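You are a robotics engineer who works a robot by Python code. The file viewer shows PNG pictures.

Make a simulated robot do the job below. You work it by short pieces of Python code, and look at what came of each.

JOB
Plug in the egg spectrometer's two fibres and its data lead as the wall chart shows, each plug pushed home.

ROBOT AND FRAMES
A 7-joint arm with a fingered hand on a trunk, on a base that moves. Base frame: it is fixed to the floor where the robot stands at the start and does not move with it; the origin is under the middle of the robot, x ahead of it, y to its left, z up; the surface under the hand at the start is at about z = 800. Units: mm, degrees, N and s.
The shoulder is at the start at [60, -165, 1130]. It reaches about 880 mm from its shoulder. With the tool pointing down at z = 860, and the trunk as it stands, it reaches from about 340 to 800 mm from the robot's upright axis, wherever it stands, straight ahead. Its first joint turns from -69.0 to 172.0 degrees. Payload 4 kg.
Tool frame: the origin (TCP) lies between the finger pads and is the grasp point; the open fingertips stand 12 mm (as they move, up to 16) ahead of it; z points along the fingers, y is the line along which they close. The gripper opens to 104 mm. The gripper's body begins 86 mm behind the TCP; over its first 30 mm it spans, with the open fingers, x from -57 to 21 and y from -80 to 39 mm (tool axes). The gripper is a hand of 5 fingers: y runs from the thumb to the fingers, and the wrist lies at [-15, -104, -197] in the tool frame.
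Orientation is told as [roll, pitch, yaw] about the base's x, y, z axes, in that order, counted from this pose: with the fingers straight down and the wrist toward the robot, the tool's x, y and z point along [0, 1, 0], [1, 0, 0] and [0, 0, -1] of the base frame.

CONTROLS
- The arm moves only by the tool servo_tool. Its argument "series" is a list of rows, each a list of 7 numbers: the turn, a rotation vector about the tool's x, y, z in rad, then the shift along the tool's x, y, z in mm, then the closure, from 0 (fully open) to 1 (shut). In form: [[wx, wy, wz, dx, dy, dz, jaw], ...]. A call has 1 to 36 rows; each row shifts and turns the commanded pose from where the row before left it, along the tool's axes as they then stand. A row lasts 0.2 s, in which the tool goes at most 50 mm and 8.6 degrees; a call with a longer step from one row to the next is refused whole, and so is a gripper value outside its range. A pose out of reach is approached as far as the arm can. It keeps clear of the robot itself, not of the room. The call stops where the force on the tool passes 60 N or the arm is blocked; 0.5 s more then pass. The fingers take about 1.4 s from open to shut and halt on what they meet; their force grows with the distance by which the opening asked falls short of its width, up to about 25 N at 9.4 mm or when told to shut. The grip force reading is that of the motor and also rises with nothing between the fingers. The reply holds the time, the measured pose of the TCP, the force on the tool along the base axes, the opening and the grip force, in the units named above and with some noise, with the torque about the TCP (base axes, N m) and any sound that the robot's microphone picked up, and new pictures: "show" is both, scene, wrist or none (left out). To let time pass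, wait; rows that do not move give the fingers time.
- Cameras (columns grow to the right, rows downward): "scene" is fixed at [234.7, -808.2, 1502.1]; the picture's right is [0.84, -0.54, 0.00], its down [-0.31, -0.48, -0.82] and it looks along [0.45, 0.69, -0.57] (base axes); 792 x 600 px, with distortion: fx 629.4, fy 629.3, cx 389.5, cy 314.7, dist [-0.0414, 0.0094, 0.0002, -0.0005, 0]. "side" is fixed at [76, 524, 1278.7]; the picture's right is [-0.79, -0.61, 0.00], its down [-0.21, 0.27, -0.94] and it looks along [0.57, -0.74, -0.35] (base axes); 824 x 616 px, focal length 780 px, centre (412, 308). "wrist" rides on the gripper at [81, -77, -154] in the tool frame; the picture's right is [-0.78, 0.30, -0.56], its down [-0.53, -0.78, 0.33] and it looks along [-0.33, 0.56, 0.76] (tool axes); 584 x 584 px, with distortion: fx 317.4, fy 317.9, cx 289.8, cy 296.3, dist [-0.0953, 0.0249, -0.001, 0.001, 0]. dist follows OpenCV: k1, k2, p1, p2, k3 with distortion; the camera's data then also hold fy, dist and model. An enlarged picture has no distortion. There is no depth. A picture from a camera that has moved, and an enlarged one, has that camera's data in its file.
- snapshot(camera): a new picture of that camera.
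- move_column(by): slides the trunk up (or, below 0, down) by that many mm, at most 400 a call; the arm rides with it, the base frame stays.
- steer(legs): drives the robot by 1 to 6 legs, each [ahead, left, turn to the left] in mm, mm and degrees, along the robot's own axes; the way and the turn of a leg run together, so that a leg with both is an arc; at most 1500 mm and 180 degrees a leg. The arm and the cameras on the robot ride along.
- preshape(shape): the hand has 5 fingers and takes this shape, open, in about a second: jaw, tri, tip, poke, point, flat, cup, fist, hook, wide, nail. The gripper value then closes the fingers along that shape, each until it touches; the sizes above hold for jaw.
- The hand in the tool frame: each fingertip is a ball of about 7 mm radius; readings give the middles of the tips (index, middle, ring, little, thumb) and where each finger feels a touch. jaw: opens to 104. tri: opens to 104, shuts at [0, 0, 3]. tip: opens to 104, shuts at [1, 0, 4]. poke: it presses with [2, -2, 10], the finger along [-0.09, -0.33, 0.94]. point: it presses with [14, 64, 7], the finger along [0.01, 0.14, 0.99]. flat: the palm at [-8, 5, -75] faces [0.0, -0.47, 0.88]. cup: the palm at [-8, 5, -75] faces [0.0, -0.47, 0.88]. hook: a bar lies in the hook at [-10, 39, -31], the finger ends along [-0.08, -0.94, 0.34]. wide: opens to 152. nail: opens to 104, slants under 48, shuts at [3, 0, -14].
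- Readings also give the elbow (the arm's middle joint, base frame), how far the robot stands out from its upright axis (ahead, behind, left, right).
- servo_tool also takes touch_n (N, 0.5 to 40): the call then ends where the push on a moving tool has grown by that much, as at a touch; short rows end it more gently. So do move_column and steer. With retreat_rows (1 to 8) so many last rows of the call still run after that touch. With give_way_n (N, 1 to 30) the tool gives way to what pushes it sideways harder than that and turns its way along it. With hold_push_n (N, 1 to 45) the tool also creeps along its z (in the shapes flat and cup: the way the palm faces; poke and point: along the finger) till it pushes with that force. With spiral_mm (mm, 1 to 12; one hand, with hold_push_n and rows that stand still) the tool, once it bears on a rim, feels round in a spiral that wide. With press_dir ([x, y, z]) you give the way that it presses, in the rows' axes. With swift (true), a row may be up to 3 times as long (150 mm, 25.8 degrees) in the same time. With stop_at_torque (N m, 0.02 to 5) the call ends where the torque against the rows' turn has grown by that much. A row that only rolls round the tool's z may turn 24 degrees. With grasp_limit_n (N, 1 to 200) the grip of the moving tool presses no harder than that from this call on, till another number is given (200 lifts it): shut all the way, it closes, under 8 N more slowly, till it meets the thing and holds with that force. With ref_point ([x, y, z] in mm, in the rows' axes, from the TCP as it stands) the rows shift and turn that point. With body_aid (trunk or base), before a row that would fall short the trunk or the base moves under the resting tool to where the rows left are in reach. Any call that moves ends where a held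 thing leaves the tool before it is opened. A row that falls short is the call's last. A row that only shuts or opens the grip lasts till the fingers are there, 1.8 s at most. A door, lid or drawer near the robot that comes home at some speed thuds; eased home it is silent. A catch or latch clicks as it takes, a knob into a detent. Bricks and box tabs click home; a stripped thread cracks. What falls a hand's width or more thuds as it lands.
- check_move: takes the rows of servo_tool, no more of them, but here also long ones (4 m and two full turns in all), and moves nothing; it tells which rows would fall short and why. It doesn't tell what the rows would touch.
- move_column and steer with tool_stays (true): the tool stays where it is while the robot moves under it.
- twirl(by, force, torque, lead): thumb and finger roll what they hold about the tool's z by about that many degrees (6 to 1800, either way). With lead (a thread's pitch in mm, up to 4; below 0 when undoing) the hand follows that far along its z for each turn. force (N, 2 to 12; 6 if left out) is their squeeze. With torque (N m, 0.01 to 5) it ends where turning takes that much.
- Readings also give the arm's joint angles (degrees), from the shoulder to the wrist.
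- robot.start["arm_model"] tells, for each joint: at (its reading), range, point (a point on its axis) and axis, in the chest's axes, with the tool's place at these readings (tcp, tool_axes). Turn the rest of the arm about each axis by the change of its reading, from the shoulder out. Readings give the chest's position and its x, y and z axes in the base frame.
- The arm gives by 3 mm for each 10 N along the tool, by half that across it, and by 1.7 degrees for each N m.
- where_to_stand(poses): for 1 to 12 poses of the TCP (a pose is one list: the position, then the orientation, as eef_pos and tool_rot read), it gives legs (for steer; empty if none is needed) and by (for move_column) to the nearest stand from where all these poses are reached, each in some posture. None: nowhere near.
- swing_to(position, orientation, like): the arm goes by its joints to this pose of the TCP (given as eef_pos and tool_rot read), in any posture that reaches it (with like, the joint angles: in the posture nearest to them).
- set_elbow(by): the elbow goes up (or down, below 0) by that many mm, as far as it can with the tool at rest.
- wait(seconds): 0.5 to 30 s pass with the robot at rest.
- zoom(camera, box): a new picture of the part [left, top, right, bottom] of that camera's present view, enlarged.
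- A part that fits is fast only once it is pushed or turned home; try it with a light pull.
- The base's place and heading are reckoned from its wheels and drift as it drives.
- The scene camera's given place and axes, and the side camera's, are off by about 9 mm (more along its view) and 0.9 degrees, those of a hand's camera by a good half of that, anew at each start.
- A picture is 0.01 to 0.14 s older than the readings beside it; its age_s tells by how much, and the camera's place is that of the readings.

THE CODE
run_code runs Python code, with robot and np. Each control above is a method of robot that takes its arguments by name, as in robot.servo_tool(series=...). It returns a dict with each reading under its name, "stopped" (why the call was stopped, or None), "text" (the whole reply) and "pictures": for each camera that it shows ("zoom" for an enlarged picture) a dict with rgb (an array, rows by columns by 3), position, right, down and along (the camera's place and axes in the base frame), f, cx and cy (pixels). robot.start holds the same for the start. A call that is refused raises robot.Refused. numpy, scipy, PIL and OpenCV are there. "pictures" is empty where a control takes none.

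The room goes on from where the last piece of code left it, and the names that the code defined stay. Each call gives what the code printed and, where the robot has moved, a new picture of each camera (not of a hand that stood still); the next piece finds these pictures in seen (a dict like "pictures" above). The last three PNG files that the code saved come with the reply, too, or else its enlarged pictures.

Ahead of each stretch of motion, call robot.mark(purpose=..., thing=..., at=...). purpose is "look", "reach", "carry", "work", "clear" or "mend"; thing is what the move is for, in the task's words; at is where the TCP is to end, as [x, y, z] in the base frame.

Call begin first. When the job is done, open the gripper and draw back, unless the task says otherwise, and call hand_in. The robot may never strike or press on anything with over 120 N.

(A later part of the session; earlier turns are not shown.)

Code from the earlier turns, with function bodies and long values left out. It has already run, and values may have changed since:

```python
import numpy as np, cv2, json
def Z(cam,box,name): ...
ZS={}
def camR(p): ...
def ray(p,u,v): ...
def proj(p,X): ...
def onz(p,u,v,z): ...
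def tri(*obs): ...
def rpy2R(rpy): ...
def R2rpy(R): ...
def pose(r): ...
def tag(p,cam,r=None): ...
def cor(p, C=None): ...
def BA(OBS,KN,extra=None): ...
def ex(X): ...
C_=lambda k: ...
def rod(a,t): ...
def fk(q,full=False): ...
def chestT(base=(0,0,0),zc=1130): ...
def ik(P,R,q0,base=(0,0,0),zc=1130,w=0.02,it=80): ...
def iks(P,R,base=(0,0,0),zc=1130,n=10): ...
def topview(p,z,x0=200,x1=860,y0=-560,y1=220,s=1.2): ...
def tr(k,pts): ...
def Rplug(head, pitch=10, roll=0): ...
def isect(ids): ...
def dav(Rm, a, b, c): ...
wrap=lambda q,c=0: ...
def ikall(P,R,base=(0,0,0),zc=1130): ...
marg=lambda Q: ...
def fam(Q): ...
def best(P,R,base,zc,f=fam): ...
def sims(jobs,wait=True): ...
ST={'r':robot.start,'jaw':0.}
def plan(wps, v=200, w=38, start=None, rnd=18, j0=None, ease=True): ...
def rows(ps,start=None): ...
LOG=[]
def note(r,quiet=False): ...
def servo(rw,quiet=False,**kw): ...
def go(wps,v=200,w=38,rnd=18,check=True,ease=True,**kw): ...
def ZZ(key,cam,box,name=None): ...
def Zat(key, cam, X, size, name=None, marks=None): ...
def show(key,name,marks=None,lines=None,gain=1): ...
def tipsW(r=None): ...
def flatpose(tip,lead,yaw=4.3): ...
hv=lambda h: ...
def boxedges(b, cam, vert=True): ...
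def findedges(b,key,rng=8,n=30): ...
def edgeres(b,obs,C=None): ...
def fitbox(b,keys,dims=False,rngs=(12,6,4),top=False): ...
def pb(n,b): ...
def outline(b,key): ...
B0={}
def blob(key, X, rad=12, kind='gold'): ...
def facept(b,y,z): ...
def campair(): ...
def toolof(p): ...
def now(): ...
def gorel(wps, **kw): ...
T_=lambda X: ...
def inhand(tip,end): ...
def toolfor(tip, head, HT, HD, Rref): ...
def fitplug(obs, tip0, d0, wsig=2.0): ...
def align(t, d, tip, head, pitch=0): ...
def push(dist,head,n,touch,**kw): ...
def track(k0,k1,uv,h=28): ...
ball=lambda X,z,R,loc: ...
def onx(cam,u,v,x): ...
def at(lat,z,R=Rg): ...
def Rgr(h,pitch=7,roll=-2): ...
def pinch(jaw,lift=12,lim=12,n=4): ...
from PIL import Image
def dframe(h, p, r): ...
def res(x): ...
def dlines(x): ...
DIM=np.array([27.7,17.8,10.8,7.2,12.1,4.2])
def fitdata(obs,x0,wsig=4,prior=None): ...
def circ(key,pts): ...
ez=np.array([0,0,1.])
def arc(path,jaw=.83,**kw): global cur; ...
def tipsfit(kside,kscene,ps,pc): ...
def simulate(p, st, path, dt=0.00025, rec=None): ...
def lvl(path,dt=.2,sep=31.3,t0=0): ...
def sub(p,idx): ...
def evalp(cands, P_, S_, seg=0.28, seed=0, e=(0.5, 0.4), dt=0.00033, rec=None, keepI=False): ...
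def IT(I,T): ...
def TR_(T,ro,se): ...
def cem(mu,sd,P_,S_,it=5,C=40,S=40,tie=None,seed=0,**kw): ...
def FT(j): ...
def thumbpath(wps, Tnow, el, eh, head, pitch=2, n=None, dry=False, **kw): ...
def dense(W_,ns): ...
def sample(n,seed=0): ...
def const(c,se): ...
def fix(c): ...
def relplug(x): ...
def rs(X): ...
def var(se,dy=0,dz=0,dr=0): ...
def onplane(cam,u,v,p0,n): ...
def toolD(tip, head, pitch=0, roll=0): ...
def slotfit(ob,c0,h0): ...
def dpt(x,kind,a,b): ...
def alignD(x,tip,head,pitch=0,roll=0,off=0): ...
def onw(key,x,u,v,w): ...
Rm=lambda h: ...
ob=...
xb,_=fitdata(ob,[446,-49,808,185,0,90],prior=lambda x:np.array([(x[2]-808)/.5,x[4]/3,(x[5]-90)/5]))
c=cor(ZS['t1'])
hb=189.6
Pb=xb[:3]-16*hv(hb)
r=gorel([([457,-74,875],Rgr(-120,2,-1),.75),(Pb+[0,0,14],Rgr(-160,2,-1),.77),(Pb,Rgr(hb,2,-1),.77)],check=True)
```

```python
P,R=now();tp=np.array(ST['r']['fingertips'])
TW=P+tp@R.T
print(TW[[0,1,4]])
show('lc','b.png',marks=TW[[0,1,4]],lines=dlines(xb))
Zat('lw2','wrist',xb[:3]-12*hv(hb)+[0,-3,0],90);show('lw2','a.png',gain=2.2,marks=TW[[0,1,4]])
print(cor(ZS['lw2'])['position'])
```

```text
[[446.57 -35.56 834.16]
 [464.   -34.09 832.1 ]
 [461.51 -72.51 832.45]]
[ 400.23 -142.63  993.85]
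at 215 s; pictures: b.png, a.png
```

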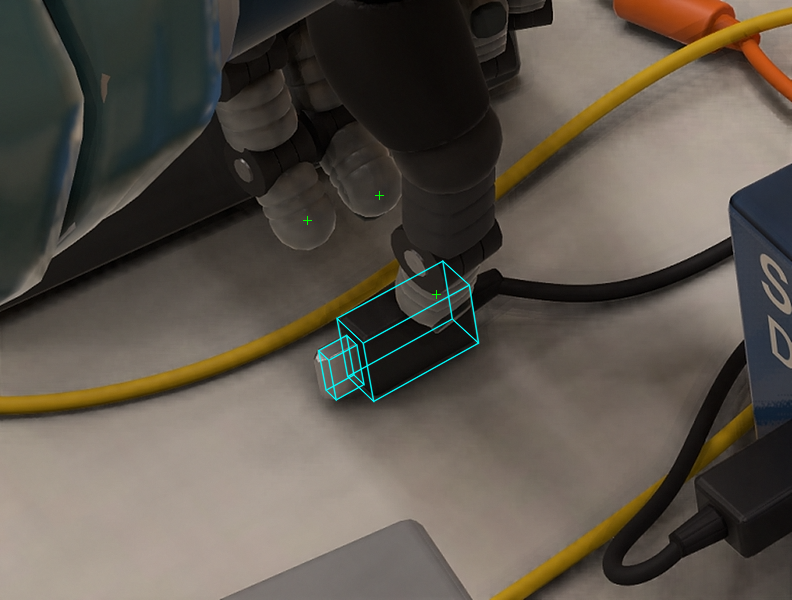

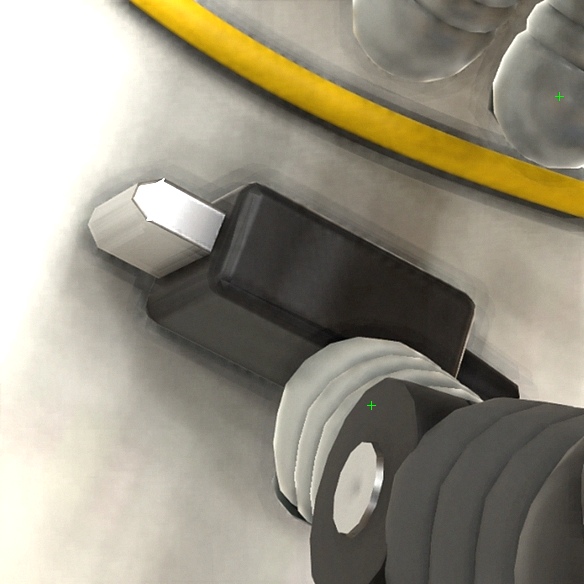

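```python
obw=[('lw2','b0',1,1,251,180),('lw2','b0',1,-1,206,280),('lw2','b0',-1,-1,143,315),('lw2','b1',1,1,477,297),('lw2','s0',1,1,224,214),('lw2','s0',1,-1,212,250),('lw2','s1',1,1,164,180),('lw2','s1',1,-1,148,219),('lw2','s0',-1,-1,156,277),('lw2','s1',-1,-1,98,246)]
xb2,sh=fitdata(ob+obw,xb,wsig=6,prior=lambda x:np.array([(x[2]-808)/.5,x[4]/3,(x[5]-90)/5]))
P,R=now();print('in tool',R.T@(xb2[:3]+sh-P))
C=xb2[:3]+sh-16*hv(xb2[3]);print('target in hand frame',C,'rel',(C-P)@hv(hb),(C-P)@np.cross(ez,hv(hb)))
print(robot.check_move(series=rows(plan([([462,-82,818],Rgr(215,2,-1),.8)]),start=now()))['text'])
```

```text
shoulder [445.74 -55.79 808.08] head,pitch,roll [190.03   0.43  90.37] +- [0.17 0.55 0.49 0.44 0.41 0.66] wrist shift [ 0.08 -4.25  0.04] rms 0.71 max 1.8
in tool [13.27 -5.   28.76]
target in hand frame [461.58 -57.26 808.12] rel -1.6793805096548629 4.305036274726907
every row is in reach
fingertips at the last pose, as now bent (base frame): [[445.0, -71.0, 814.0], [460.0, -61.0, 814.0], [490.0, -72.0, 872.0], [499.0, -67.0, 878.0], [475.0, -98.0, 814.0]]
at 215 s; pictures: scene, wrist, side
```

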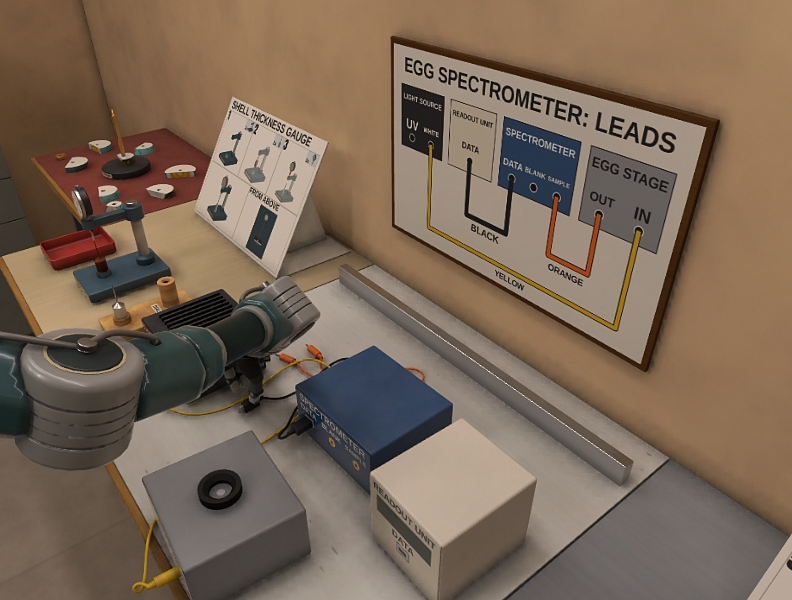

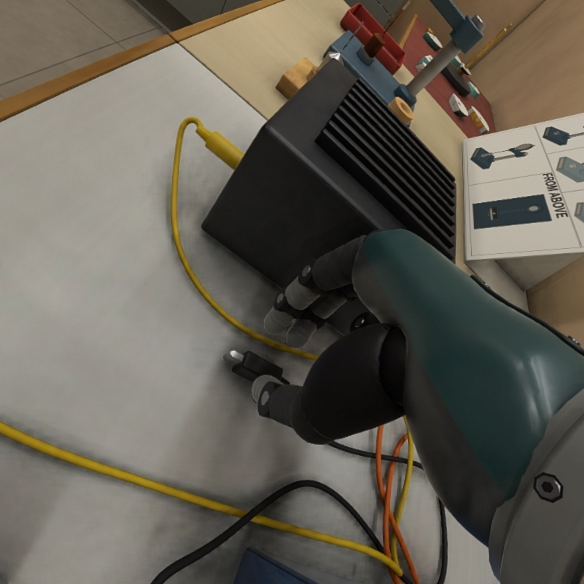

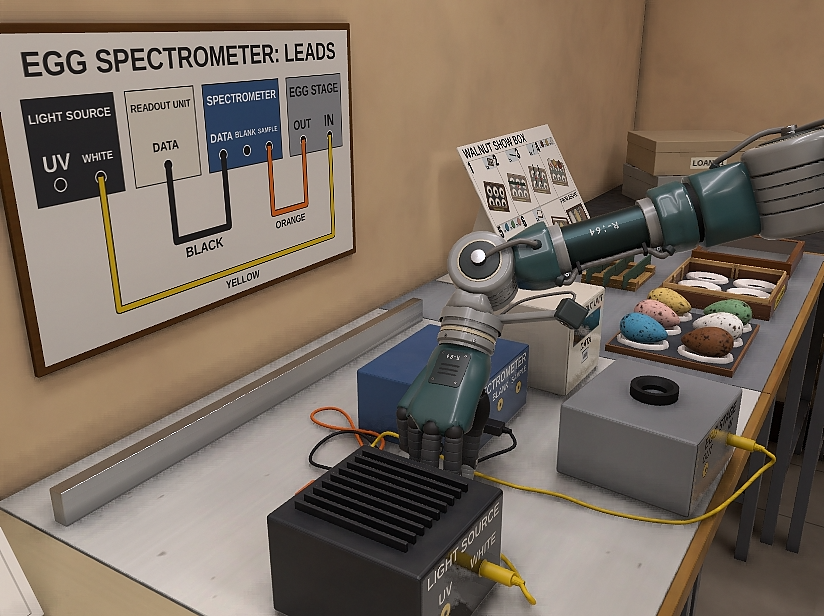

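```python
def chk(wps,st=None):
    st=st or now();ps=[(np.array(p,float),R_,.8) for p,R_ in wps];return robot.check_move(series=rows(ps,start=st))['text']
base=[([460,-90,880],Rgr(240,2,-1)),([460,-110,890],Rgr(300,2,-1)),([460,-150,900],Rgr(360,2,-1)),([460,-300,890],Rgr(364,2,-1)),([460,-420,880],Rgr(364,2,-1))]
print(chk(base+[([470,-434,846],Rgr(364,5,-1))]))
print(chk(base+[([460,-430,870],Rgr(364,0,40)),([470,-434,841],Rgr(364,0,84))]))
print([ (j['range']) for j in robot.start['arm_model']['joints']] if 'joints' in robot.start['arm_model'] else robot.start['arm_model'])
print(B0['read'].keys(), {k:v for k,v in B0['read'].items() if np.size(v)<8})
```

```text
every row is in reach
fingertips at the last pose, as now bent (base frame): [[483.0, -452.0, 843.0], [465.0, -453.0, 841.0], [442.0, -428.0, 898.0], [430.0, -428.0, 904.0], [471.0, -414.0, 842.0]]
would fall short: row 7 (row 7: the arm is stretched; short by 19.0 mm and 27.0 degrees; no clear posture reaches the last pose from here; it does with the base 71.0 mm ahead and -71.0 to the left and the trunk moved by -150.0; with body_aid the robot looks for a place from which the rows are in reach)
fingertips at the last pose, as now bent (base frame): [[481.0, -431.0, 821.0], [463.0, -432.0, 821.0], [451.0, -489.0, 853.0], [440.0, -497.0, 855.0], [472.0, -428.0, 860.0]]
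{'at': [96.71, 9.56, -69.94, 103.3, -117.43, 109.02, -96.32], 'range': [[-66.0, 170.0], [-23.0, 147.0], [-147.0, 147.0], [2.0, 144.0], [-164.0, 164.0], [-115.0, 115.0], [-172.0, 172.0]], 'point': [[56.8, -93.9, 0.2], [56.8, -163.9, 0.2], [156.7, -180.9, 12.3], [392.0, -201.8, 47.5], [399.8, -104.5, 84.4], [375.0, 100.0, 154.4], [408.3, 99.9, 110.6]], 'axis': [[0.0, -1.0, 0.0009], [0.1196, -0.0009, -0.9928], [0.979, -0.1659, 0.1181], [-0.1689, -0.3374, 0.9261], [-0.1144, 0.9399, 0.3216], [-0.7911, 0.1096, -0.6017], [0.6053, -0.0008, -0.796]], 'slides': [False, False, False, False, False, False, False], 'tcp': [480.3, 114.8, -42.4], 'tool_axes': [[0.0001, 1.0, -0.0009], [1.0, -0.0001, 0.0044], [0.0044, -0.0009, -1.0]]}
Traceback (most recent call last):
  File "code147", line 7, in <module>
    print(B0['read'].keys(), {k:v for k,v in B0['read'].items() if np.size(v)<8})
                                                                   ~~~~~~~^^^
ValueError: setting an array element with a sequence. The requested array has an inhomogeneous shape after 2 dimensions. The detected shape was (152, 5) + inhomogeneous part.
at 215 s; pictures: scene, wrist, side
```

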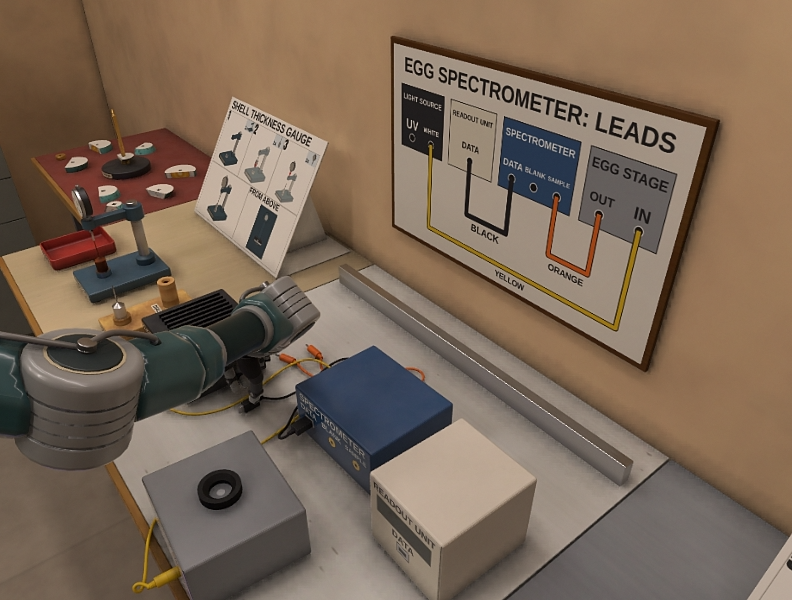

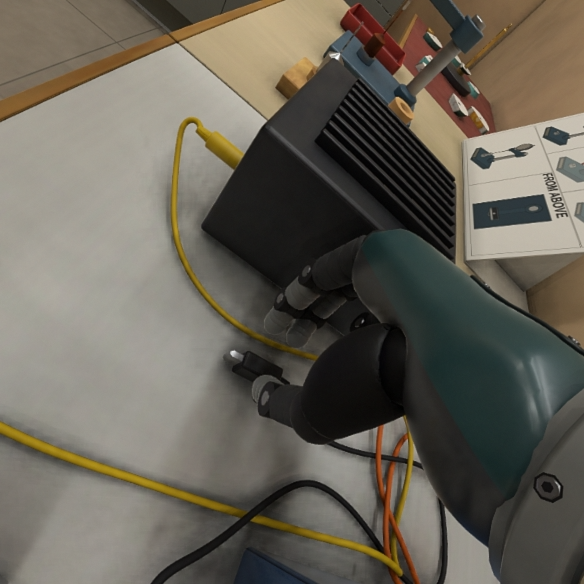

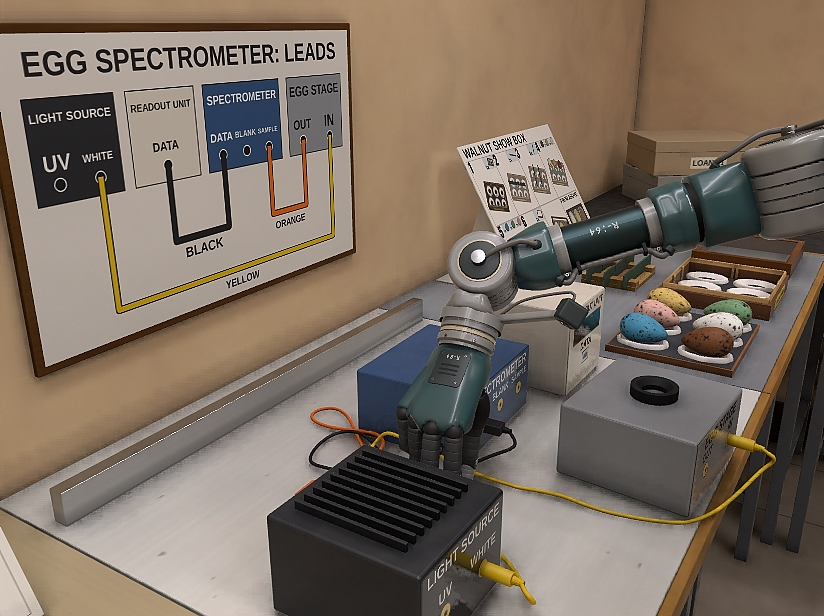

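```python
hb=190.;el=np.cross(ez,hv(hb));P,R=now()
C=xb2[:3]+np.array([0,-3.8,0])-16*hv(hb);C[2]=817.6
robot.mark(purpose='reach',thing='black data plug',at=[float(c) for c in C])
r=gorel([(C+[0,0,12],Rgr(hb,2,-1),.775),(C,Rgr(hb,2,-1),.78)],v=40,touch_n=2.5,rnd=4)
print(now()[0])
if not r['stopped']:
    r=servo([[0,0,0,0,0,0,1.]],grasp_limit_n=3);print(r['fingertips'])
    Zat('mw','wrist',xb2[:3]-12*hv(hb)+[0,-3,0],110);show('mw','a.png',gain=2.)
    Zat('mc','scene',xb2[:3]-14*hv(hb)+[0,0,4],90,'b.png')
```

```text
t 216.3 stop: None pos [461.6, -57.1, 817.6] rot [1.8, -1.0, 99.9] F [0.1, 0.2, 2.0] open 24.2 grip 0.0 q [66.5, 26.8, -88.9, 57.6, -62.5, 62.7, 96.5] zc 1247.0
    joints allow a turn about the tool's z of: [40.0, -40.0]
[463.37 -56.62 816.25]
t 217.6 stop: None pos [461.9, -57.2, 818.1] rot [1.8, -1.0, 99.9] F [0.7, 0.8, 1.6] open 6.7 grip 3.3 q [66.6, 26.7, -88.9, 57.5, -62.5, 62.7, 96.5] zc 1247.0
    mean force: [-0.13, 0.3, 0.03] | touch: [[8.8, 3.9, 3.8], [-9.4, 4.8, 4.0], -, -, [1.2, -8.7, 3.5]] | joints allow a turn about the tool's z of: [40.0, -40.0]
[[9.3, 9.1, 4.7], [-8.2, 11.3, 3.4], [-25.6, -7.0, -58.3], [-35.8, -8.2, -64.3], [0.0, -14.0, 3.3]]
at 218 s; pictures: scene, wrist, side, a.png, b.png
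```

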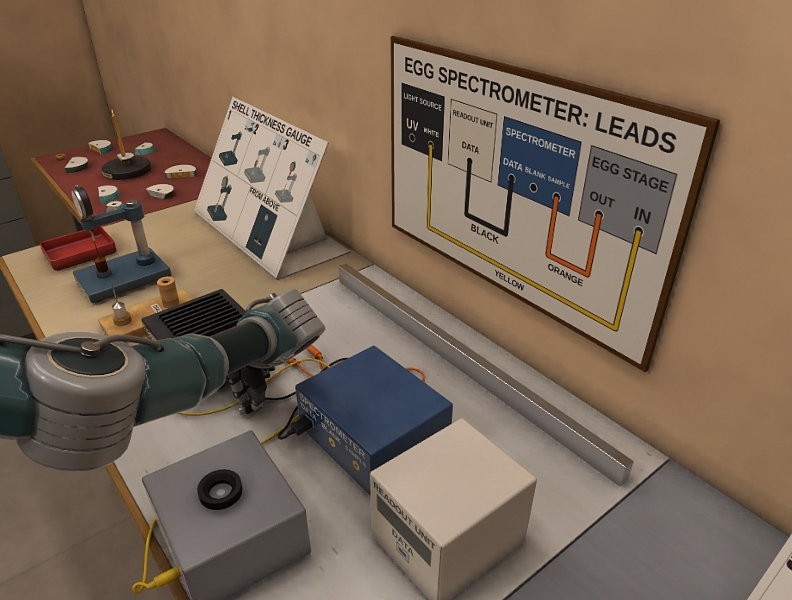

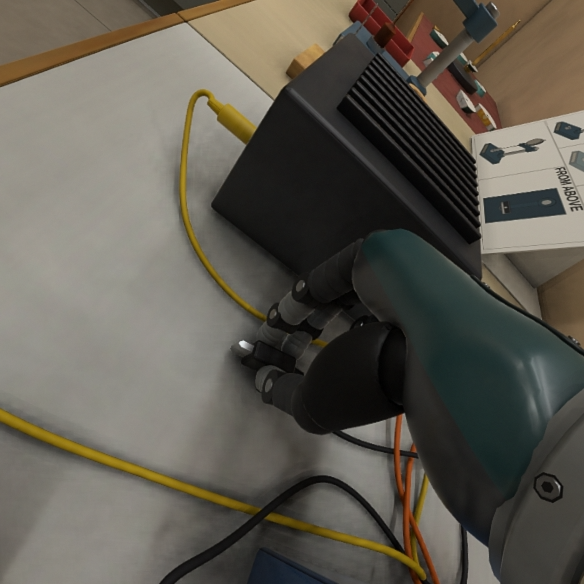

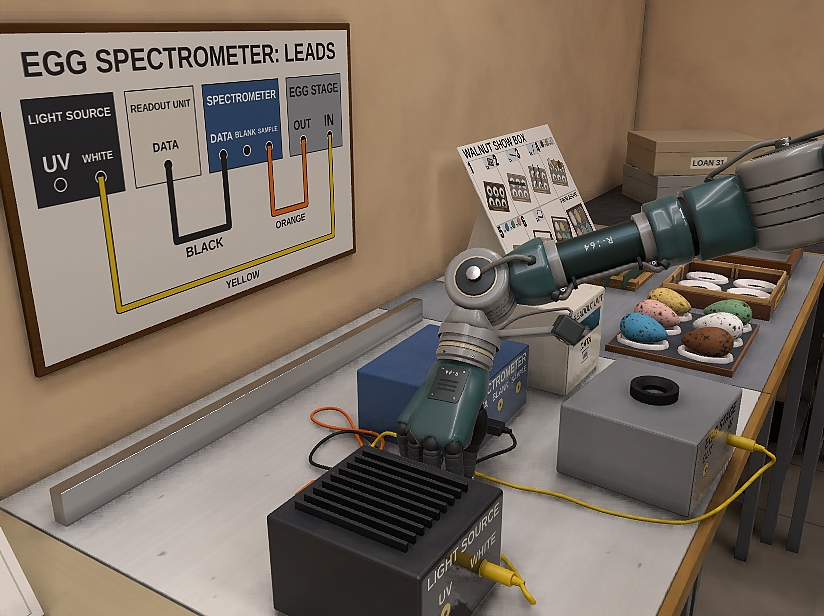

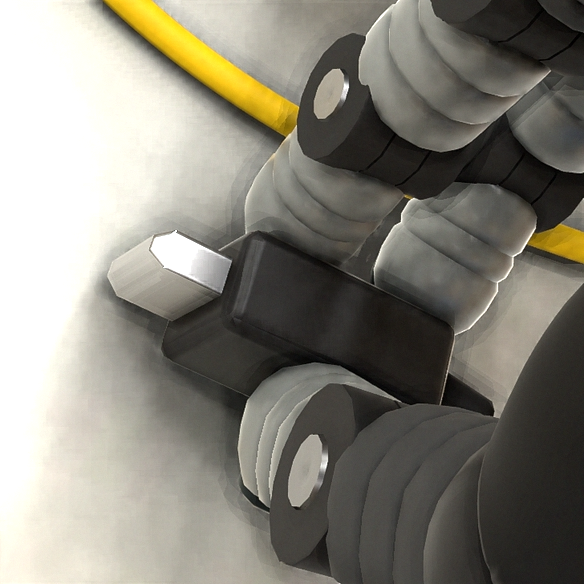

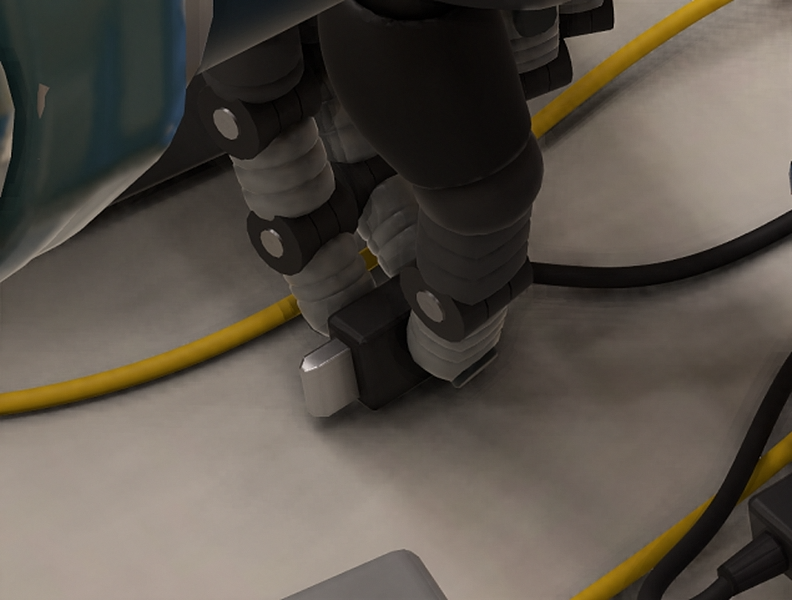

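```python
o2=[('mw','b0',1,1,255,228),('mw','b0',1,-1,222,321),('mw','b0',-1,-1,159,354),('mw','b1',1,1,458,326),('mw','s0',1,1,232,261),('mw','s0',1,-1,222,293),('mw','s1',1,1,176,232),('mw','s1',1,-1,162,267),('mw','s0',-1,-1,168,319),('mw','s1',-1,-1,116,293),
('mc','s1',1,1,305,358),('mc','s1',1,-1,316,369),('mc','s0',1,1,337,340),('mc','s0',1,-1,350,350),('mc','s0',-1,-1,358,400),('mc','s1',-1,-1,325,417),('mc','b0',1,1,326,319),('mc','b0',1,-1,360,346),('mc','b0',-1,-1,372,413)]
x3,sh=fitdata(o2,xb2,wsig=6,prior=lambda x:np.array([(x[2]-808)/.7]))
P,R=toolof(ZS['mw']) if False else now()
print('in tool',R.T@(x3[:3]+sh-P))
eh,el_,O,M=relplug(x3);tp=np.array(ST['r']['fingertips']);TW=P+tp@R.T
print('tips rel (a,y,z), wrist',((TW[[0,1,4]]-sh-O)@M.T).round(1))
print(eh,el_,O)
show('mc','b.png',marks=TW[[0,1,4]]-sh,lines=dlines(x3))
```

```text
shoulder [445.95 -60.15 808.08] head,pitch,roll [193.94   1.    89.92] +- [0.25 0.77 0.69 0.76 0.72 0.84] wrist shift [ 0.97 -5.17  2.24] rms 0.64 max 2.0
in tool [17.8  -5.77  6.85]
tips rel (a,y,z), wrist [[ -9.8  19.6  11.1]
 [-27.4  20.5  11.8]
 [-17.4  -4.1  11.7]]
[-0.97 -0.24  0.  ] [-0.24  0.97  0.  ] [447.09 -65.42 799.18]
at 218 s; pictures: b.png
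```

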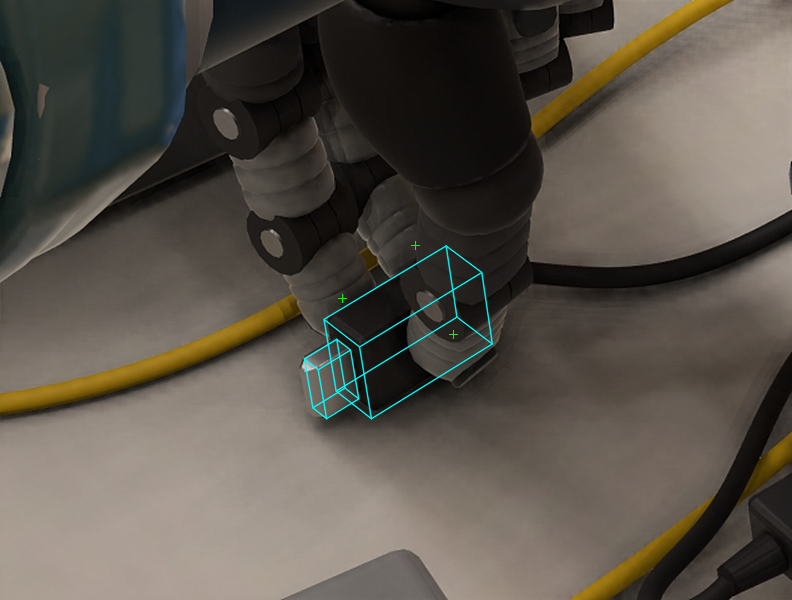

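```python
P,R=now();lft=np.cross(ez,hv(194));Q=P+25*lft+hv(194)*8
robot.mark(purpose='carry',thing='black data plug, to lay it flat',at=[float(c) for c in Q])
r=gorel([(P+5*lft+[0,0,3],R,1.),(Q-5*lft+[0,0,3],R,1.),(Q,R,1.)],v=45,rnd=4,touch_n=3)
P,R=now()
r=servo(rows([(P-1*lft,R,.87),(P-2*lft+[0,0,.6],R,.80),(P-2.5*lft+[0,0,1.2],R,.78),(P-2.5*lft+[0,0,1.2],R,.78)],start=(P,R)));print(r['fingertips'])
X=x3[:3]+Q-np.array([463.4,-56.6,816.3])-12*hv(194)
Zat('nw','wrist',X+[0,-4,0],110);show('nw','a.png',gain=2.)
Zat('nc','scene',X+[0,0,4],90,'b.png');Zat('ns','side',X+[0,0,4],120,'c.png')
```

```text
t 219.2 stop: None pos [461.7, -81.8, 816.9] rot [1.8, -1.0, 99.9] F [0.0, 0.2, 0.0] open 7.2 grip 2.7 q [66.3, 29.3, -88.4, 57.8, -61.9, 64.0, 94.3] zc 1247.0
    touch: [[9.1, 2.8, 4.3], [-8.7, 4.4, 4.5], -, -, [0.6, -7.7, 2.1]] | joints allow a turn about the tool's z of: [40.0, -50.0]
t 220.8 stop: None pos [461.9, -79.3, 818.6] rot [1.8, -1.0, 99.9] F [0.0, -0.1, 0.5] open 23.3 grip 0.1 q [66.4, 29.2, -88.5, 58.2, -62.0, 63.8, 94.8] zc 1247.0
    joints allow a turn about the tool's z of: [50.0, -50.0]
[[10.2, 18.5, 3.9], [-8.3, 19.1, 3.8], [-25.4, -7.2, -56.2], [-36.2, -9.0, -61.8], [-0.3, -20.1, 2.7]]
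at 221 s; pictures: scene, wrist, side, a.png, b.png, c.png
```

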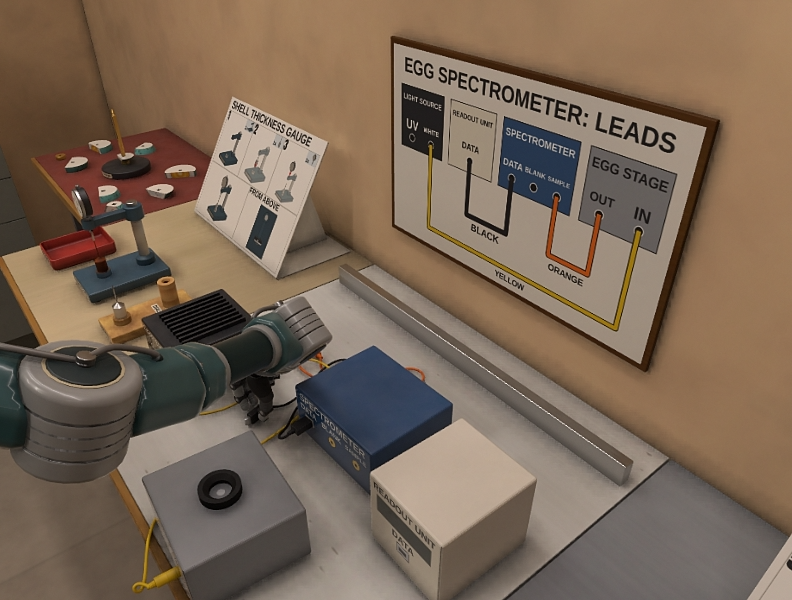

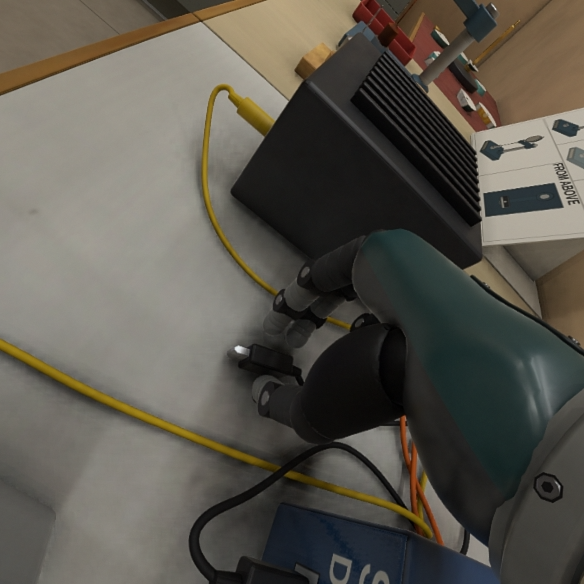

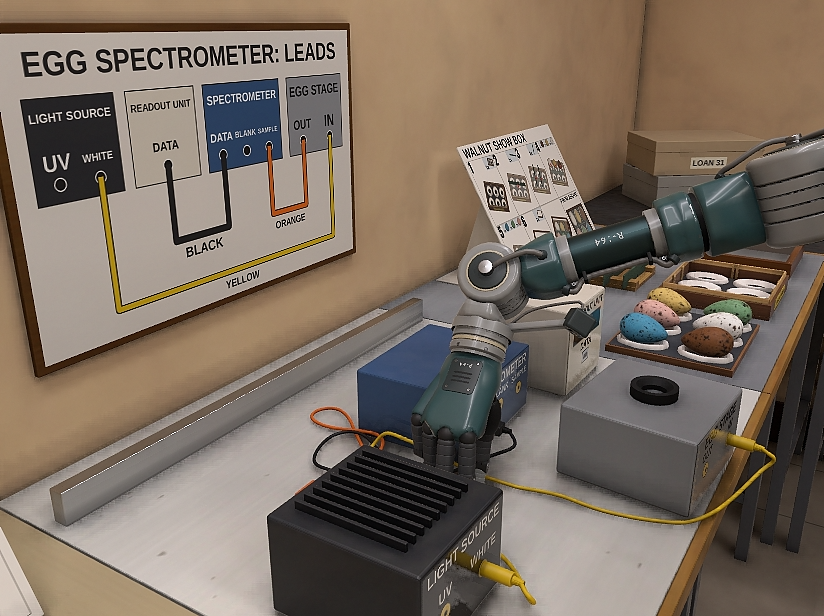

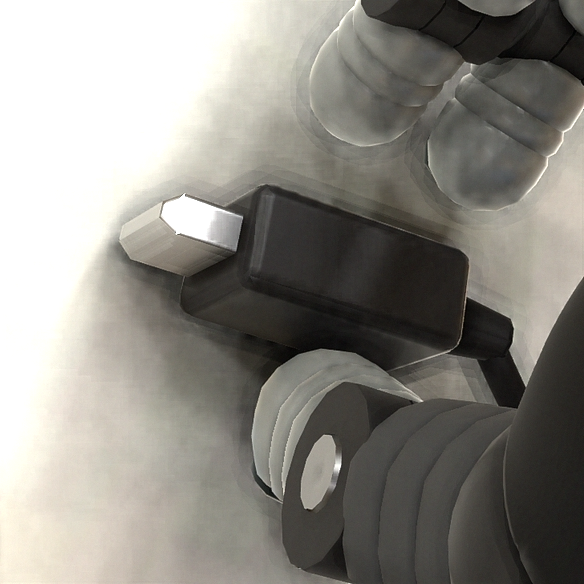

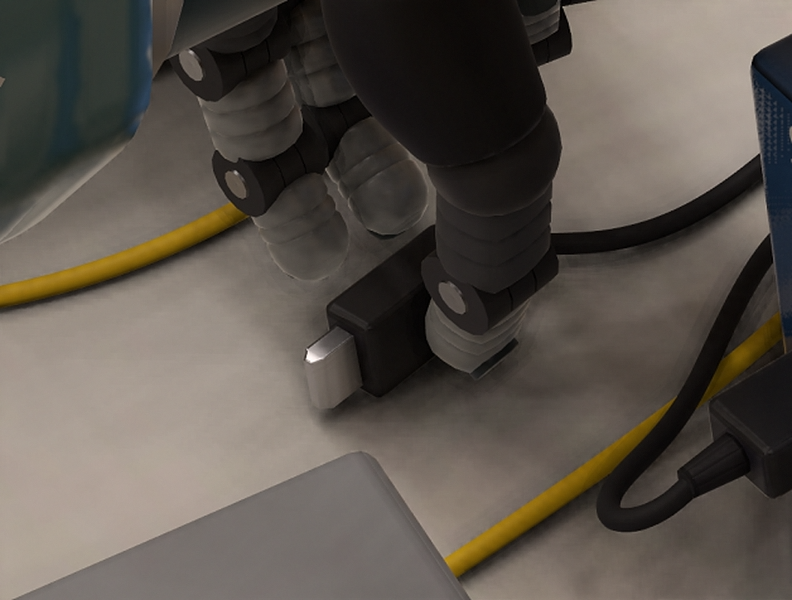

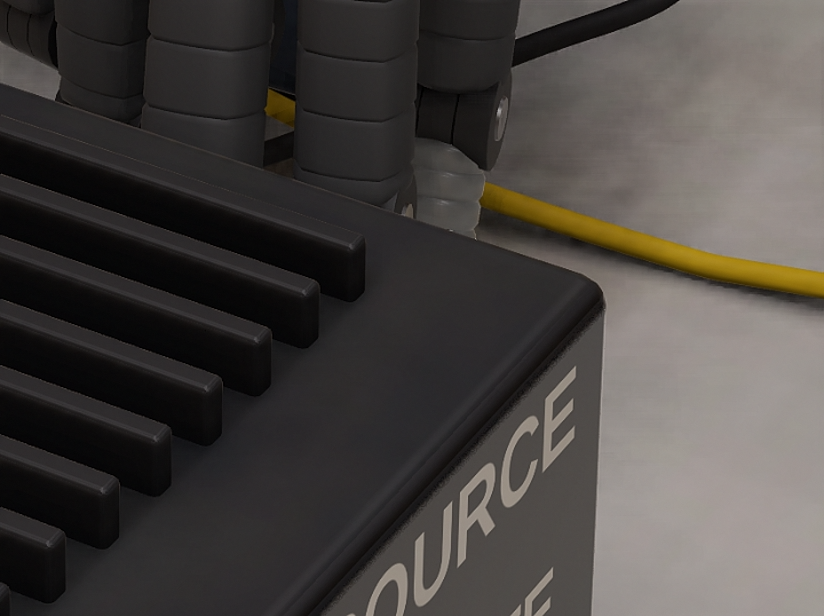

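```python
o3=[('nw','b0',1,1,259,183),('nw','b0',1,-1,241,279),('nw','b0',-1,-1,179,313),('nw','b1',1,1,471,253),('nw','b1',1,-1,461,352),('nw','s0',1,1,243,217),('nw','s0',1,-1,237,251),('nw','s1',1,1,185,194),('nw','s1',1,-1,177,232),('nw','s0',-1,-1,183,277),('nw','s1',-1,-1,130,258),
('nc','s1',1,1,308,347),('nc','s1',1,-1,323,357),('nc','s0',1,1,338,326),('nc','s0',1,-1,354,336),('nc','s0',-1,-1,362,386),('nc','s1',-1,-1,331,408),('nc','b0',1,1,324,307),('nc','b0',1,-1,363,331),('nc','b0',-1,-1,375,398),('nc','b1',1,1,433,225)]
x4,sh=fitdata(o3,x3,wsig=6,prior=lambda x:np.array([(x[2]-808)/.7]))
P,R=now();print(P,'in tool',R.T@(x4[:3]+sh-P))
eh,el_,O,M=relplug(x4);tp=np.array(ST['r']['fingertips']);TW=P+tp@R.T
print('tips rel (a,y,z), wrist',((TW[[0,1,4]]-sh-O)@M.T).round(1))
print('tips rel, no shift',((TW[[0,1,4]]-O)@M.T).round(1))
show('nc','b.png',marks=np.r_[TW[[0,1,4]]-sh],lines=dlines(x4))
```

```text
shoulder [444.2  -85.73 808.06] head,pitch,roll [200.45   1.32  90.75] +- [0.25 0.74 0.69 0.59 0.68 0.79] wrist shift [ 0.01 -5.43  3.14] rms 0.69 max 2.4
[461.37 -79.49 818.43] in tool [18.67 -8.68  7.67]
tips rel (a,y,z), wrist [[-13.6  30.6  12.8]
 [-31.9  27.8  12.3]
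 [-16.9  -9.3  13. ]]
tips rel, no shift [[-11.7  25.5  16. ]
 [-30.   22.7  15.5]
 [-15.  -14.4  16.1]]
at 221 s; pictures: b.png
```

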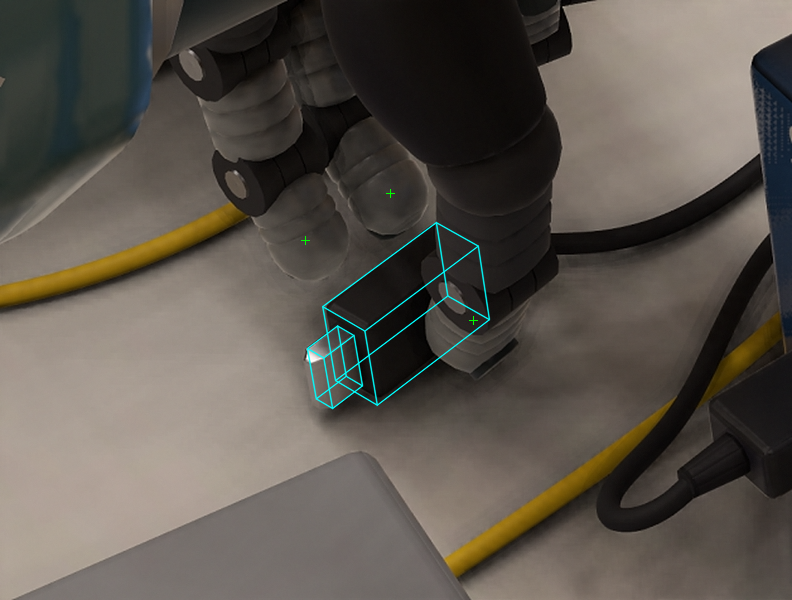

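```python
hb=200.5;eh=hv(hb);lft=np.cross(ez,eh)
W=dense([(22,14.8,0,.78,-16.9),(17.7,15,0,.78,-15.5),(13.7,17.4,0,.78,-15.5),(9.6,18.8,0,.78,-15.5),(5.7,19.4,0,.78,-15.5),(-1,19.5,0,.78,-15.5)],[3,2,2,2,3])
P,R=now();T_=P+R@FT(.78);ps=[]
for i,(y_,z_,ro,j,a_) in enumerate(W):
    Rk=Rgr(190+(hb-190)*min(1,(i+1)/3),2,-1);ps.append((T_+(y_-22)*lft+(z_-14.8)*ez+(a_+16.9)*eh-Rk@FT(j),Rk,j))
robot.mark(purpose='work',thing='black data plug, tipping it flat',at=[float(c) for c in ps[-1][0]])
r=servo(rows(ps,start=(P,R)),touch_n=5)
X=x4[:3]-12*eh-12*lft
Zat('ow','wrist',X+[0,-4,0],110);show('ow','a.png',gain=2.)
Zat('oc','scene',X+[0,0,4],90,'b.png')
```

```text
t 223.6 stop: None pos [447.3, -60.8, 821.7] rot [1.8, -1.2, 110.7] F [0.6, 0.3, 0.8] open 23.3 grip 0.0 q [67.2, 26.0, -88.9, 57.1, -62.3, 69.5, 88.5] zc 1247.0
    joints allow a turn about the tool's z of: [50.0, -60.0]
at 224 s; pictures: scene, wrist, side, a.png, b.png
```

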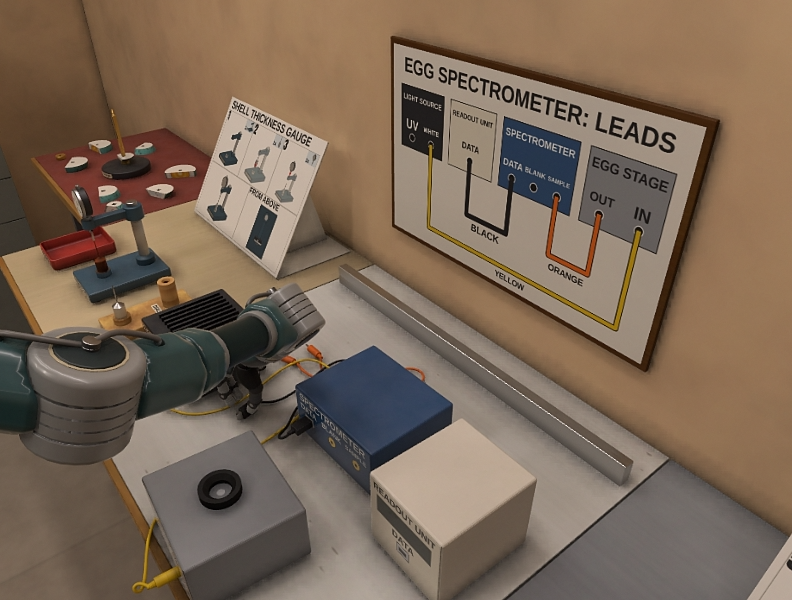

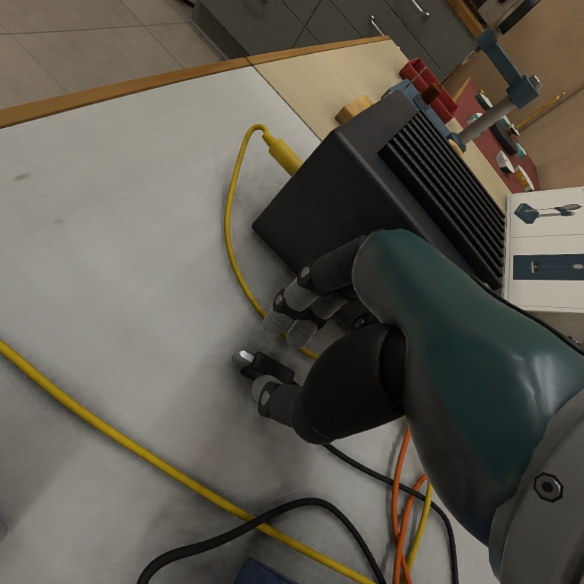

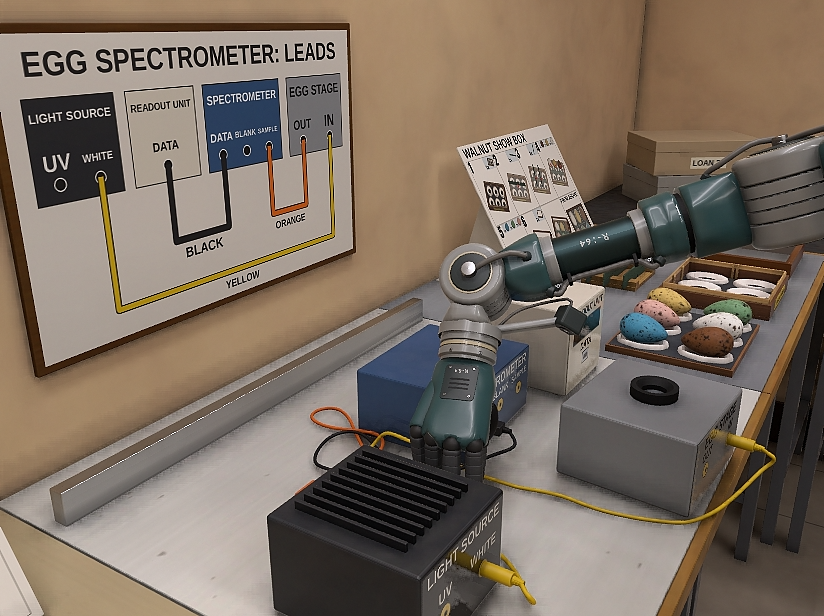

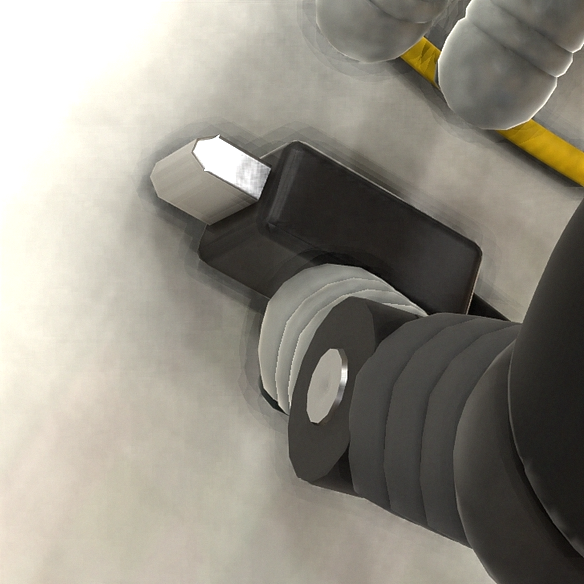

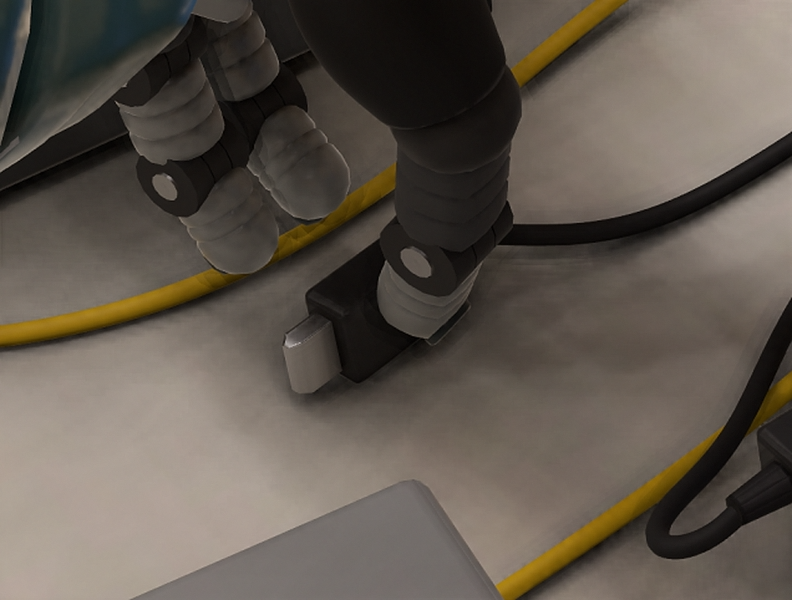

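```python
o4=[('ow','b0',1,1,294,138),('ow','b0',1,-1,257,226),('ow','b0',-1,-1,196,256),('ow','b1',1,1,485,247),('ow','s0',1,1,271,168),('ow','s0',1,-1,258,199),('ow','s1',1,1,219,135),('ow','s1',1,-1,204,170),('ow','s0',-1,-1,208,224),('ow','s1',-1,-1,159,196),
('oc','s1',1,1,285,336),('oc','s1',1,-1,300,348),('oc','s0',1,1,316,314),('oc','s0',1,-1,331,324),('oc','s0',-1,-1,341,373),('oc','s1',-1,-1,310,393),('oc','b0',1,1,304,292),('oc','b0',1,-1,342,316),('oc','b0',-1,-1,356,384)]
x5,sh=fitdata(o4,x4,wsig=6,prior=lambda x:np.array([(x[2]-808.3)/.7]))
P,R=now();print(P,'in tool',R.T@(x5[:3]+sh-P))
eh,el_,O,M=relplug(x5);tp=np.array(ST['r']['fingertips']);TW=P+tp@R.T
print('tips rel (a,y,z), wrist',((TW[[0,1,4]]-sh-O)@M.T).round(1))
print('tips rel, no shift',((TW[[0,1,4]]-O)@M.T).round(1))
show('oc','b.png',marks=np.r_[TW[[0,1,4]]-sh],lines=dlines(x5))
for i,l in enumerate(LOG):
    if 140<l.get('time',0)<212: print(i,l['time'],l.get('shape'),l['eef_pos'],l['tool_rot'],l['opening'],l['finger_force'],l['ft_force'],(l['stopped'] or '')[:30])
```

```text
shoulder [437.1  -68.46 808.37] head,pitch,roll [199.73  -0.18  91.14] +- [0.24 0.76 0.69 0.78 0.76 0.86] wrist shift [ 1.72 -4.62  1.73] rms 0.65 max 1.7
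[448.25 -60.45 823.18] in tool [12.89 -8.77 13.28]
tips rel (a,y,z), wrist [[ -2.5  32.7  18.7]
 [-21.5  33.7  18. ]
 [-13.7  -5.8  18.7]]
tips rel, no shift [[ -2.6  27.7  20.4]
 [-21.5  28.8  19.8]
 [-13.7 -10.7  20.4]]
65 141.8 tip [433.7, -96.6, 821.5] [2.0, 24.3, 96.0] 15.3 0.0 [-0.5, 0.3, 7.3] 
66 145.3 tip [435.1, -120.9, 815.0] [1.9, -6.9, 96.3] 15.8 2.2 [0.7, -0.8, 4.2] 
67 146.8 tip [433.0, -103.5, 811.6] [2.2, -0.8, 95.5] 15.8 2.7 [0.4, -0.5, 5.5] 
68 148.2 tip [433.0, -103.5, 811.6] [2.0, -0.9, 95.4] 15.8 2.7 [0.2, -0.9, 7.4] 
69 149.3 tip [433.2, -103.5, 811.2] [2.1, -0.8, 95.4] 15.9 12.5 [0.4, -1.8, 5.4] 
70 150.4 tip [431.7, -103.7, 845.2] [2.1, -0.7, 95.5] 15.2 12.4 [0.4, -0.3, -0.5] 
71 156.0 tip [471.1, -179.1, 846.5] [3.5, -2.5, -81.8] 14.8 12.1 [0.2, 0.8, -0.6] 
72 157.2 tip [478.4, -175.9, 845.9] [2.7, -4.0, -80.6] 14.8 11.3 [1.0, -0.2, 0.4] 
73 159.9 tip [492.6, -174.3, 845.8] [2.4, -4.1, -80.4] 13.1 15.4 [-3.4, -0.8, 0.9] 
74 162.1 tip [481.7, -175.2, 846.4] [2.7, -4.0, -80.4] 10.1 2.3 [0.6, 0.2, -0.2] 
75 180.4 tip [450.4, -98.0, 823.1] [2.2, -1.0, -84.7] 9.2 3.4 [0.5, 0.4, 0.4] 
76 183.9 tip [427.0, -107.7, 814.5] [1.7, -1.2, -170.3] 9.5 3.4 [0.4, 0.6, 1.1] 
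77 187.1 tip [429.6, -108.4, 843.7] [1.7, -1.2, -170.2] 50.8 0.2 [0.3, 0.4, -0.2] 
78 188.0 tri [429.5, -108.0, 843.3] [1.7, -1.2, -170.2] 93.3 0.0 [0.0, 0.3, 0.1] 
79 190.7 tri [422.8, -91.5, 837.5] [2.0, -1.0, -156.8] 24.4 0.1 [0.1, 0.3, -0.2] 
80 192.2 tri [422.2, -93.1, 816.6] [1.9, 6.1, -156.9] 22.8 0.0 [0.3, 1.0, 0.1] 
81 193.0 tri [423.8, -92.4, 812.9] [1.9, 6.0, -156.8] 22.7 0.0 [0.4, 0.2, 0.6] 
82 194.7 tri [423.9, -90.9, 814.1] [2.0, 5.9, -156.9] 9.6 3.2 [0.4, 0.1, 2.1] 
83 196.0 tri [424.7, -92.3, 813.0] [2.1, -0.6, -156.5] 9.6 3.2 [0.8, 1.1, 3.3] 
84 196.8 tri [424.7, -92.3, 812.9] [2.1, -0.5, -156.5] 9.6 3.2 [-0.7, 2.1, 7.4] 
85 197.5 tri [424.9, -92.1, 812.6] [2.2, -0.5, -156.5] 10.3 11.2 [0.5, 0.2, 3.9] 
86 200.4 tri [453.7, -117.7, 848.0] [5.2, -6.6, -89.5] 10.3 11.2 [0.0, 0.2, 0.4] 
87 202.3 tri [470.5, -179.0, 846.6] [5.5, -5.4, -91.1] 10.3 10.6 [0.9, 0.8, -0.3] 
88 205.2 tri [482.0, -176.7, 844.7] [5.1, -4.2, -89.4] 8.7 15.9 [-9.5, -2.6, 0.6] 
89 206.0 tri [484.3, -177.9, 846.1] [5.0, -4.2, -89.4] 8.7 15.8 [-12.3, -3.1, 0.7] 
90 207.5 tri [481.3, -177.1, 847.8] [5.5, -3.9, -89.0] 8.7 16.1 [6.8, 0.4, -1.0] 
91 209.0 tri [480.0, -176.9, 862.2] [5.5, -4.0, -89.1] 29.9 0.1 [0.4, -0.4, 0.0] 
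92 211.9 tri [453.0, -86.7, 883.5] [2.0, -1.2, -165.0] 29.9 0.0 [0.1, 0.6, -0.2]
at 224 s; pictures: b.png
```

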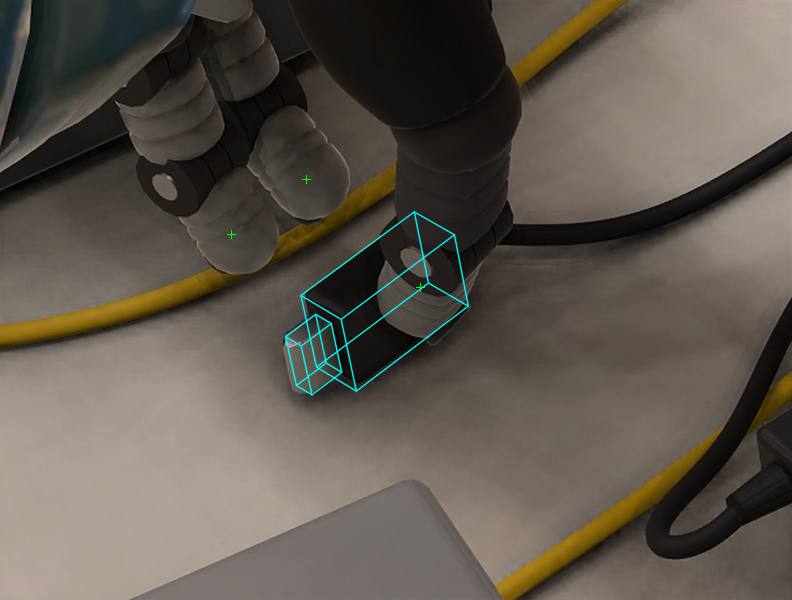

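```python
import linecache,re
ks=sorted([k for k in linecache.cache if re.match(r'code\d+',k)],key=lambda k:int(k[4:]))
ZZ('tw','wrist',[290,400,474,584]);show('tw','a.png',gain=1.6)
Zat('tc','scene',[610,-40,805],110);show('tc','b.png',gain=1.3)
Zat('ts','side',[630,-70,805],130);show('ts','c.png',gain=1.6)
```

```text
at 224 s; pictures: a.png, b.png, c.png
```

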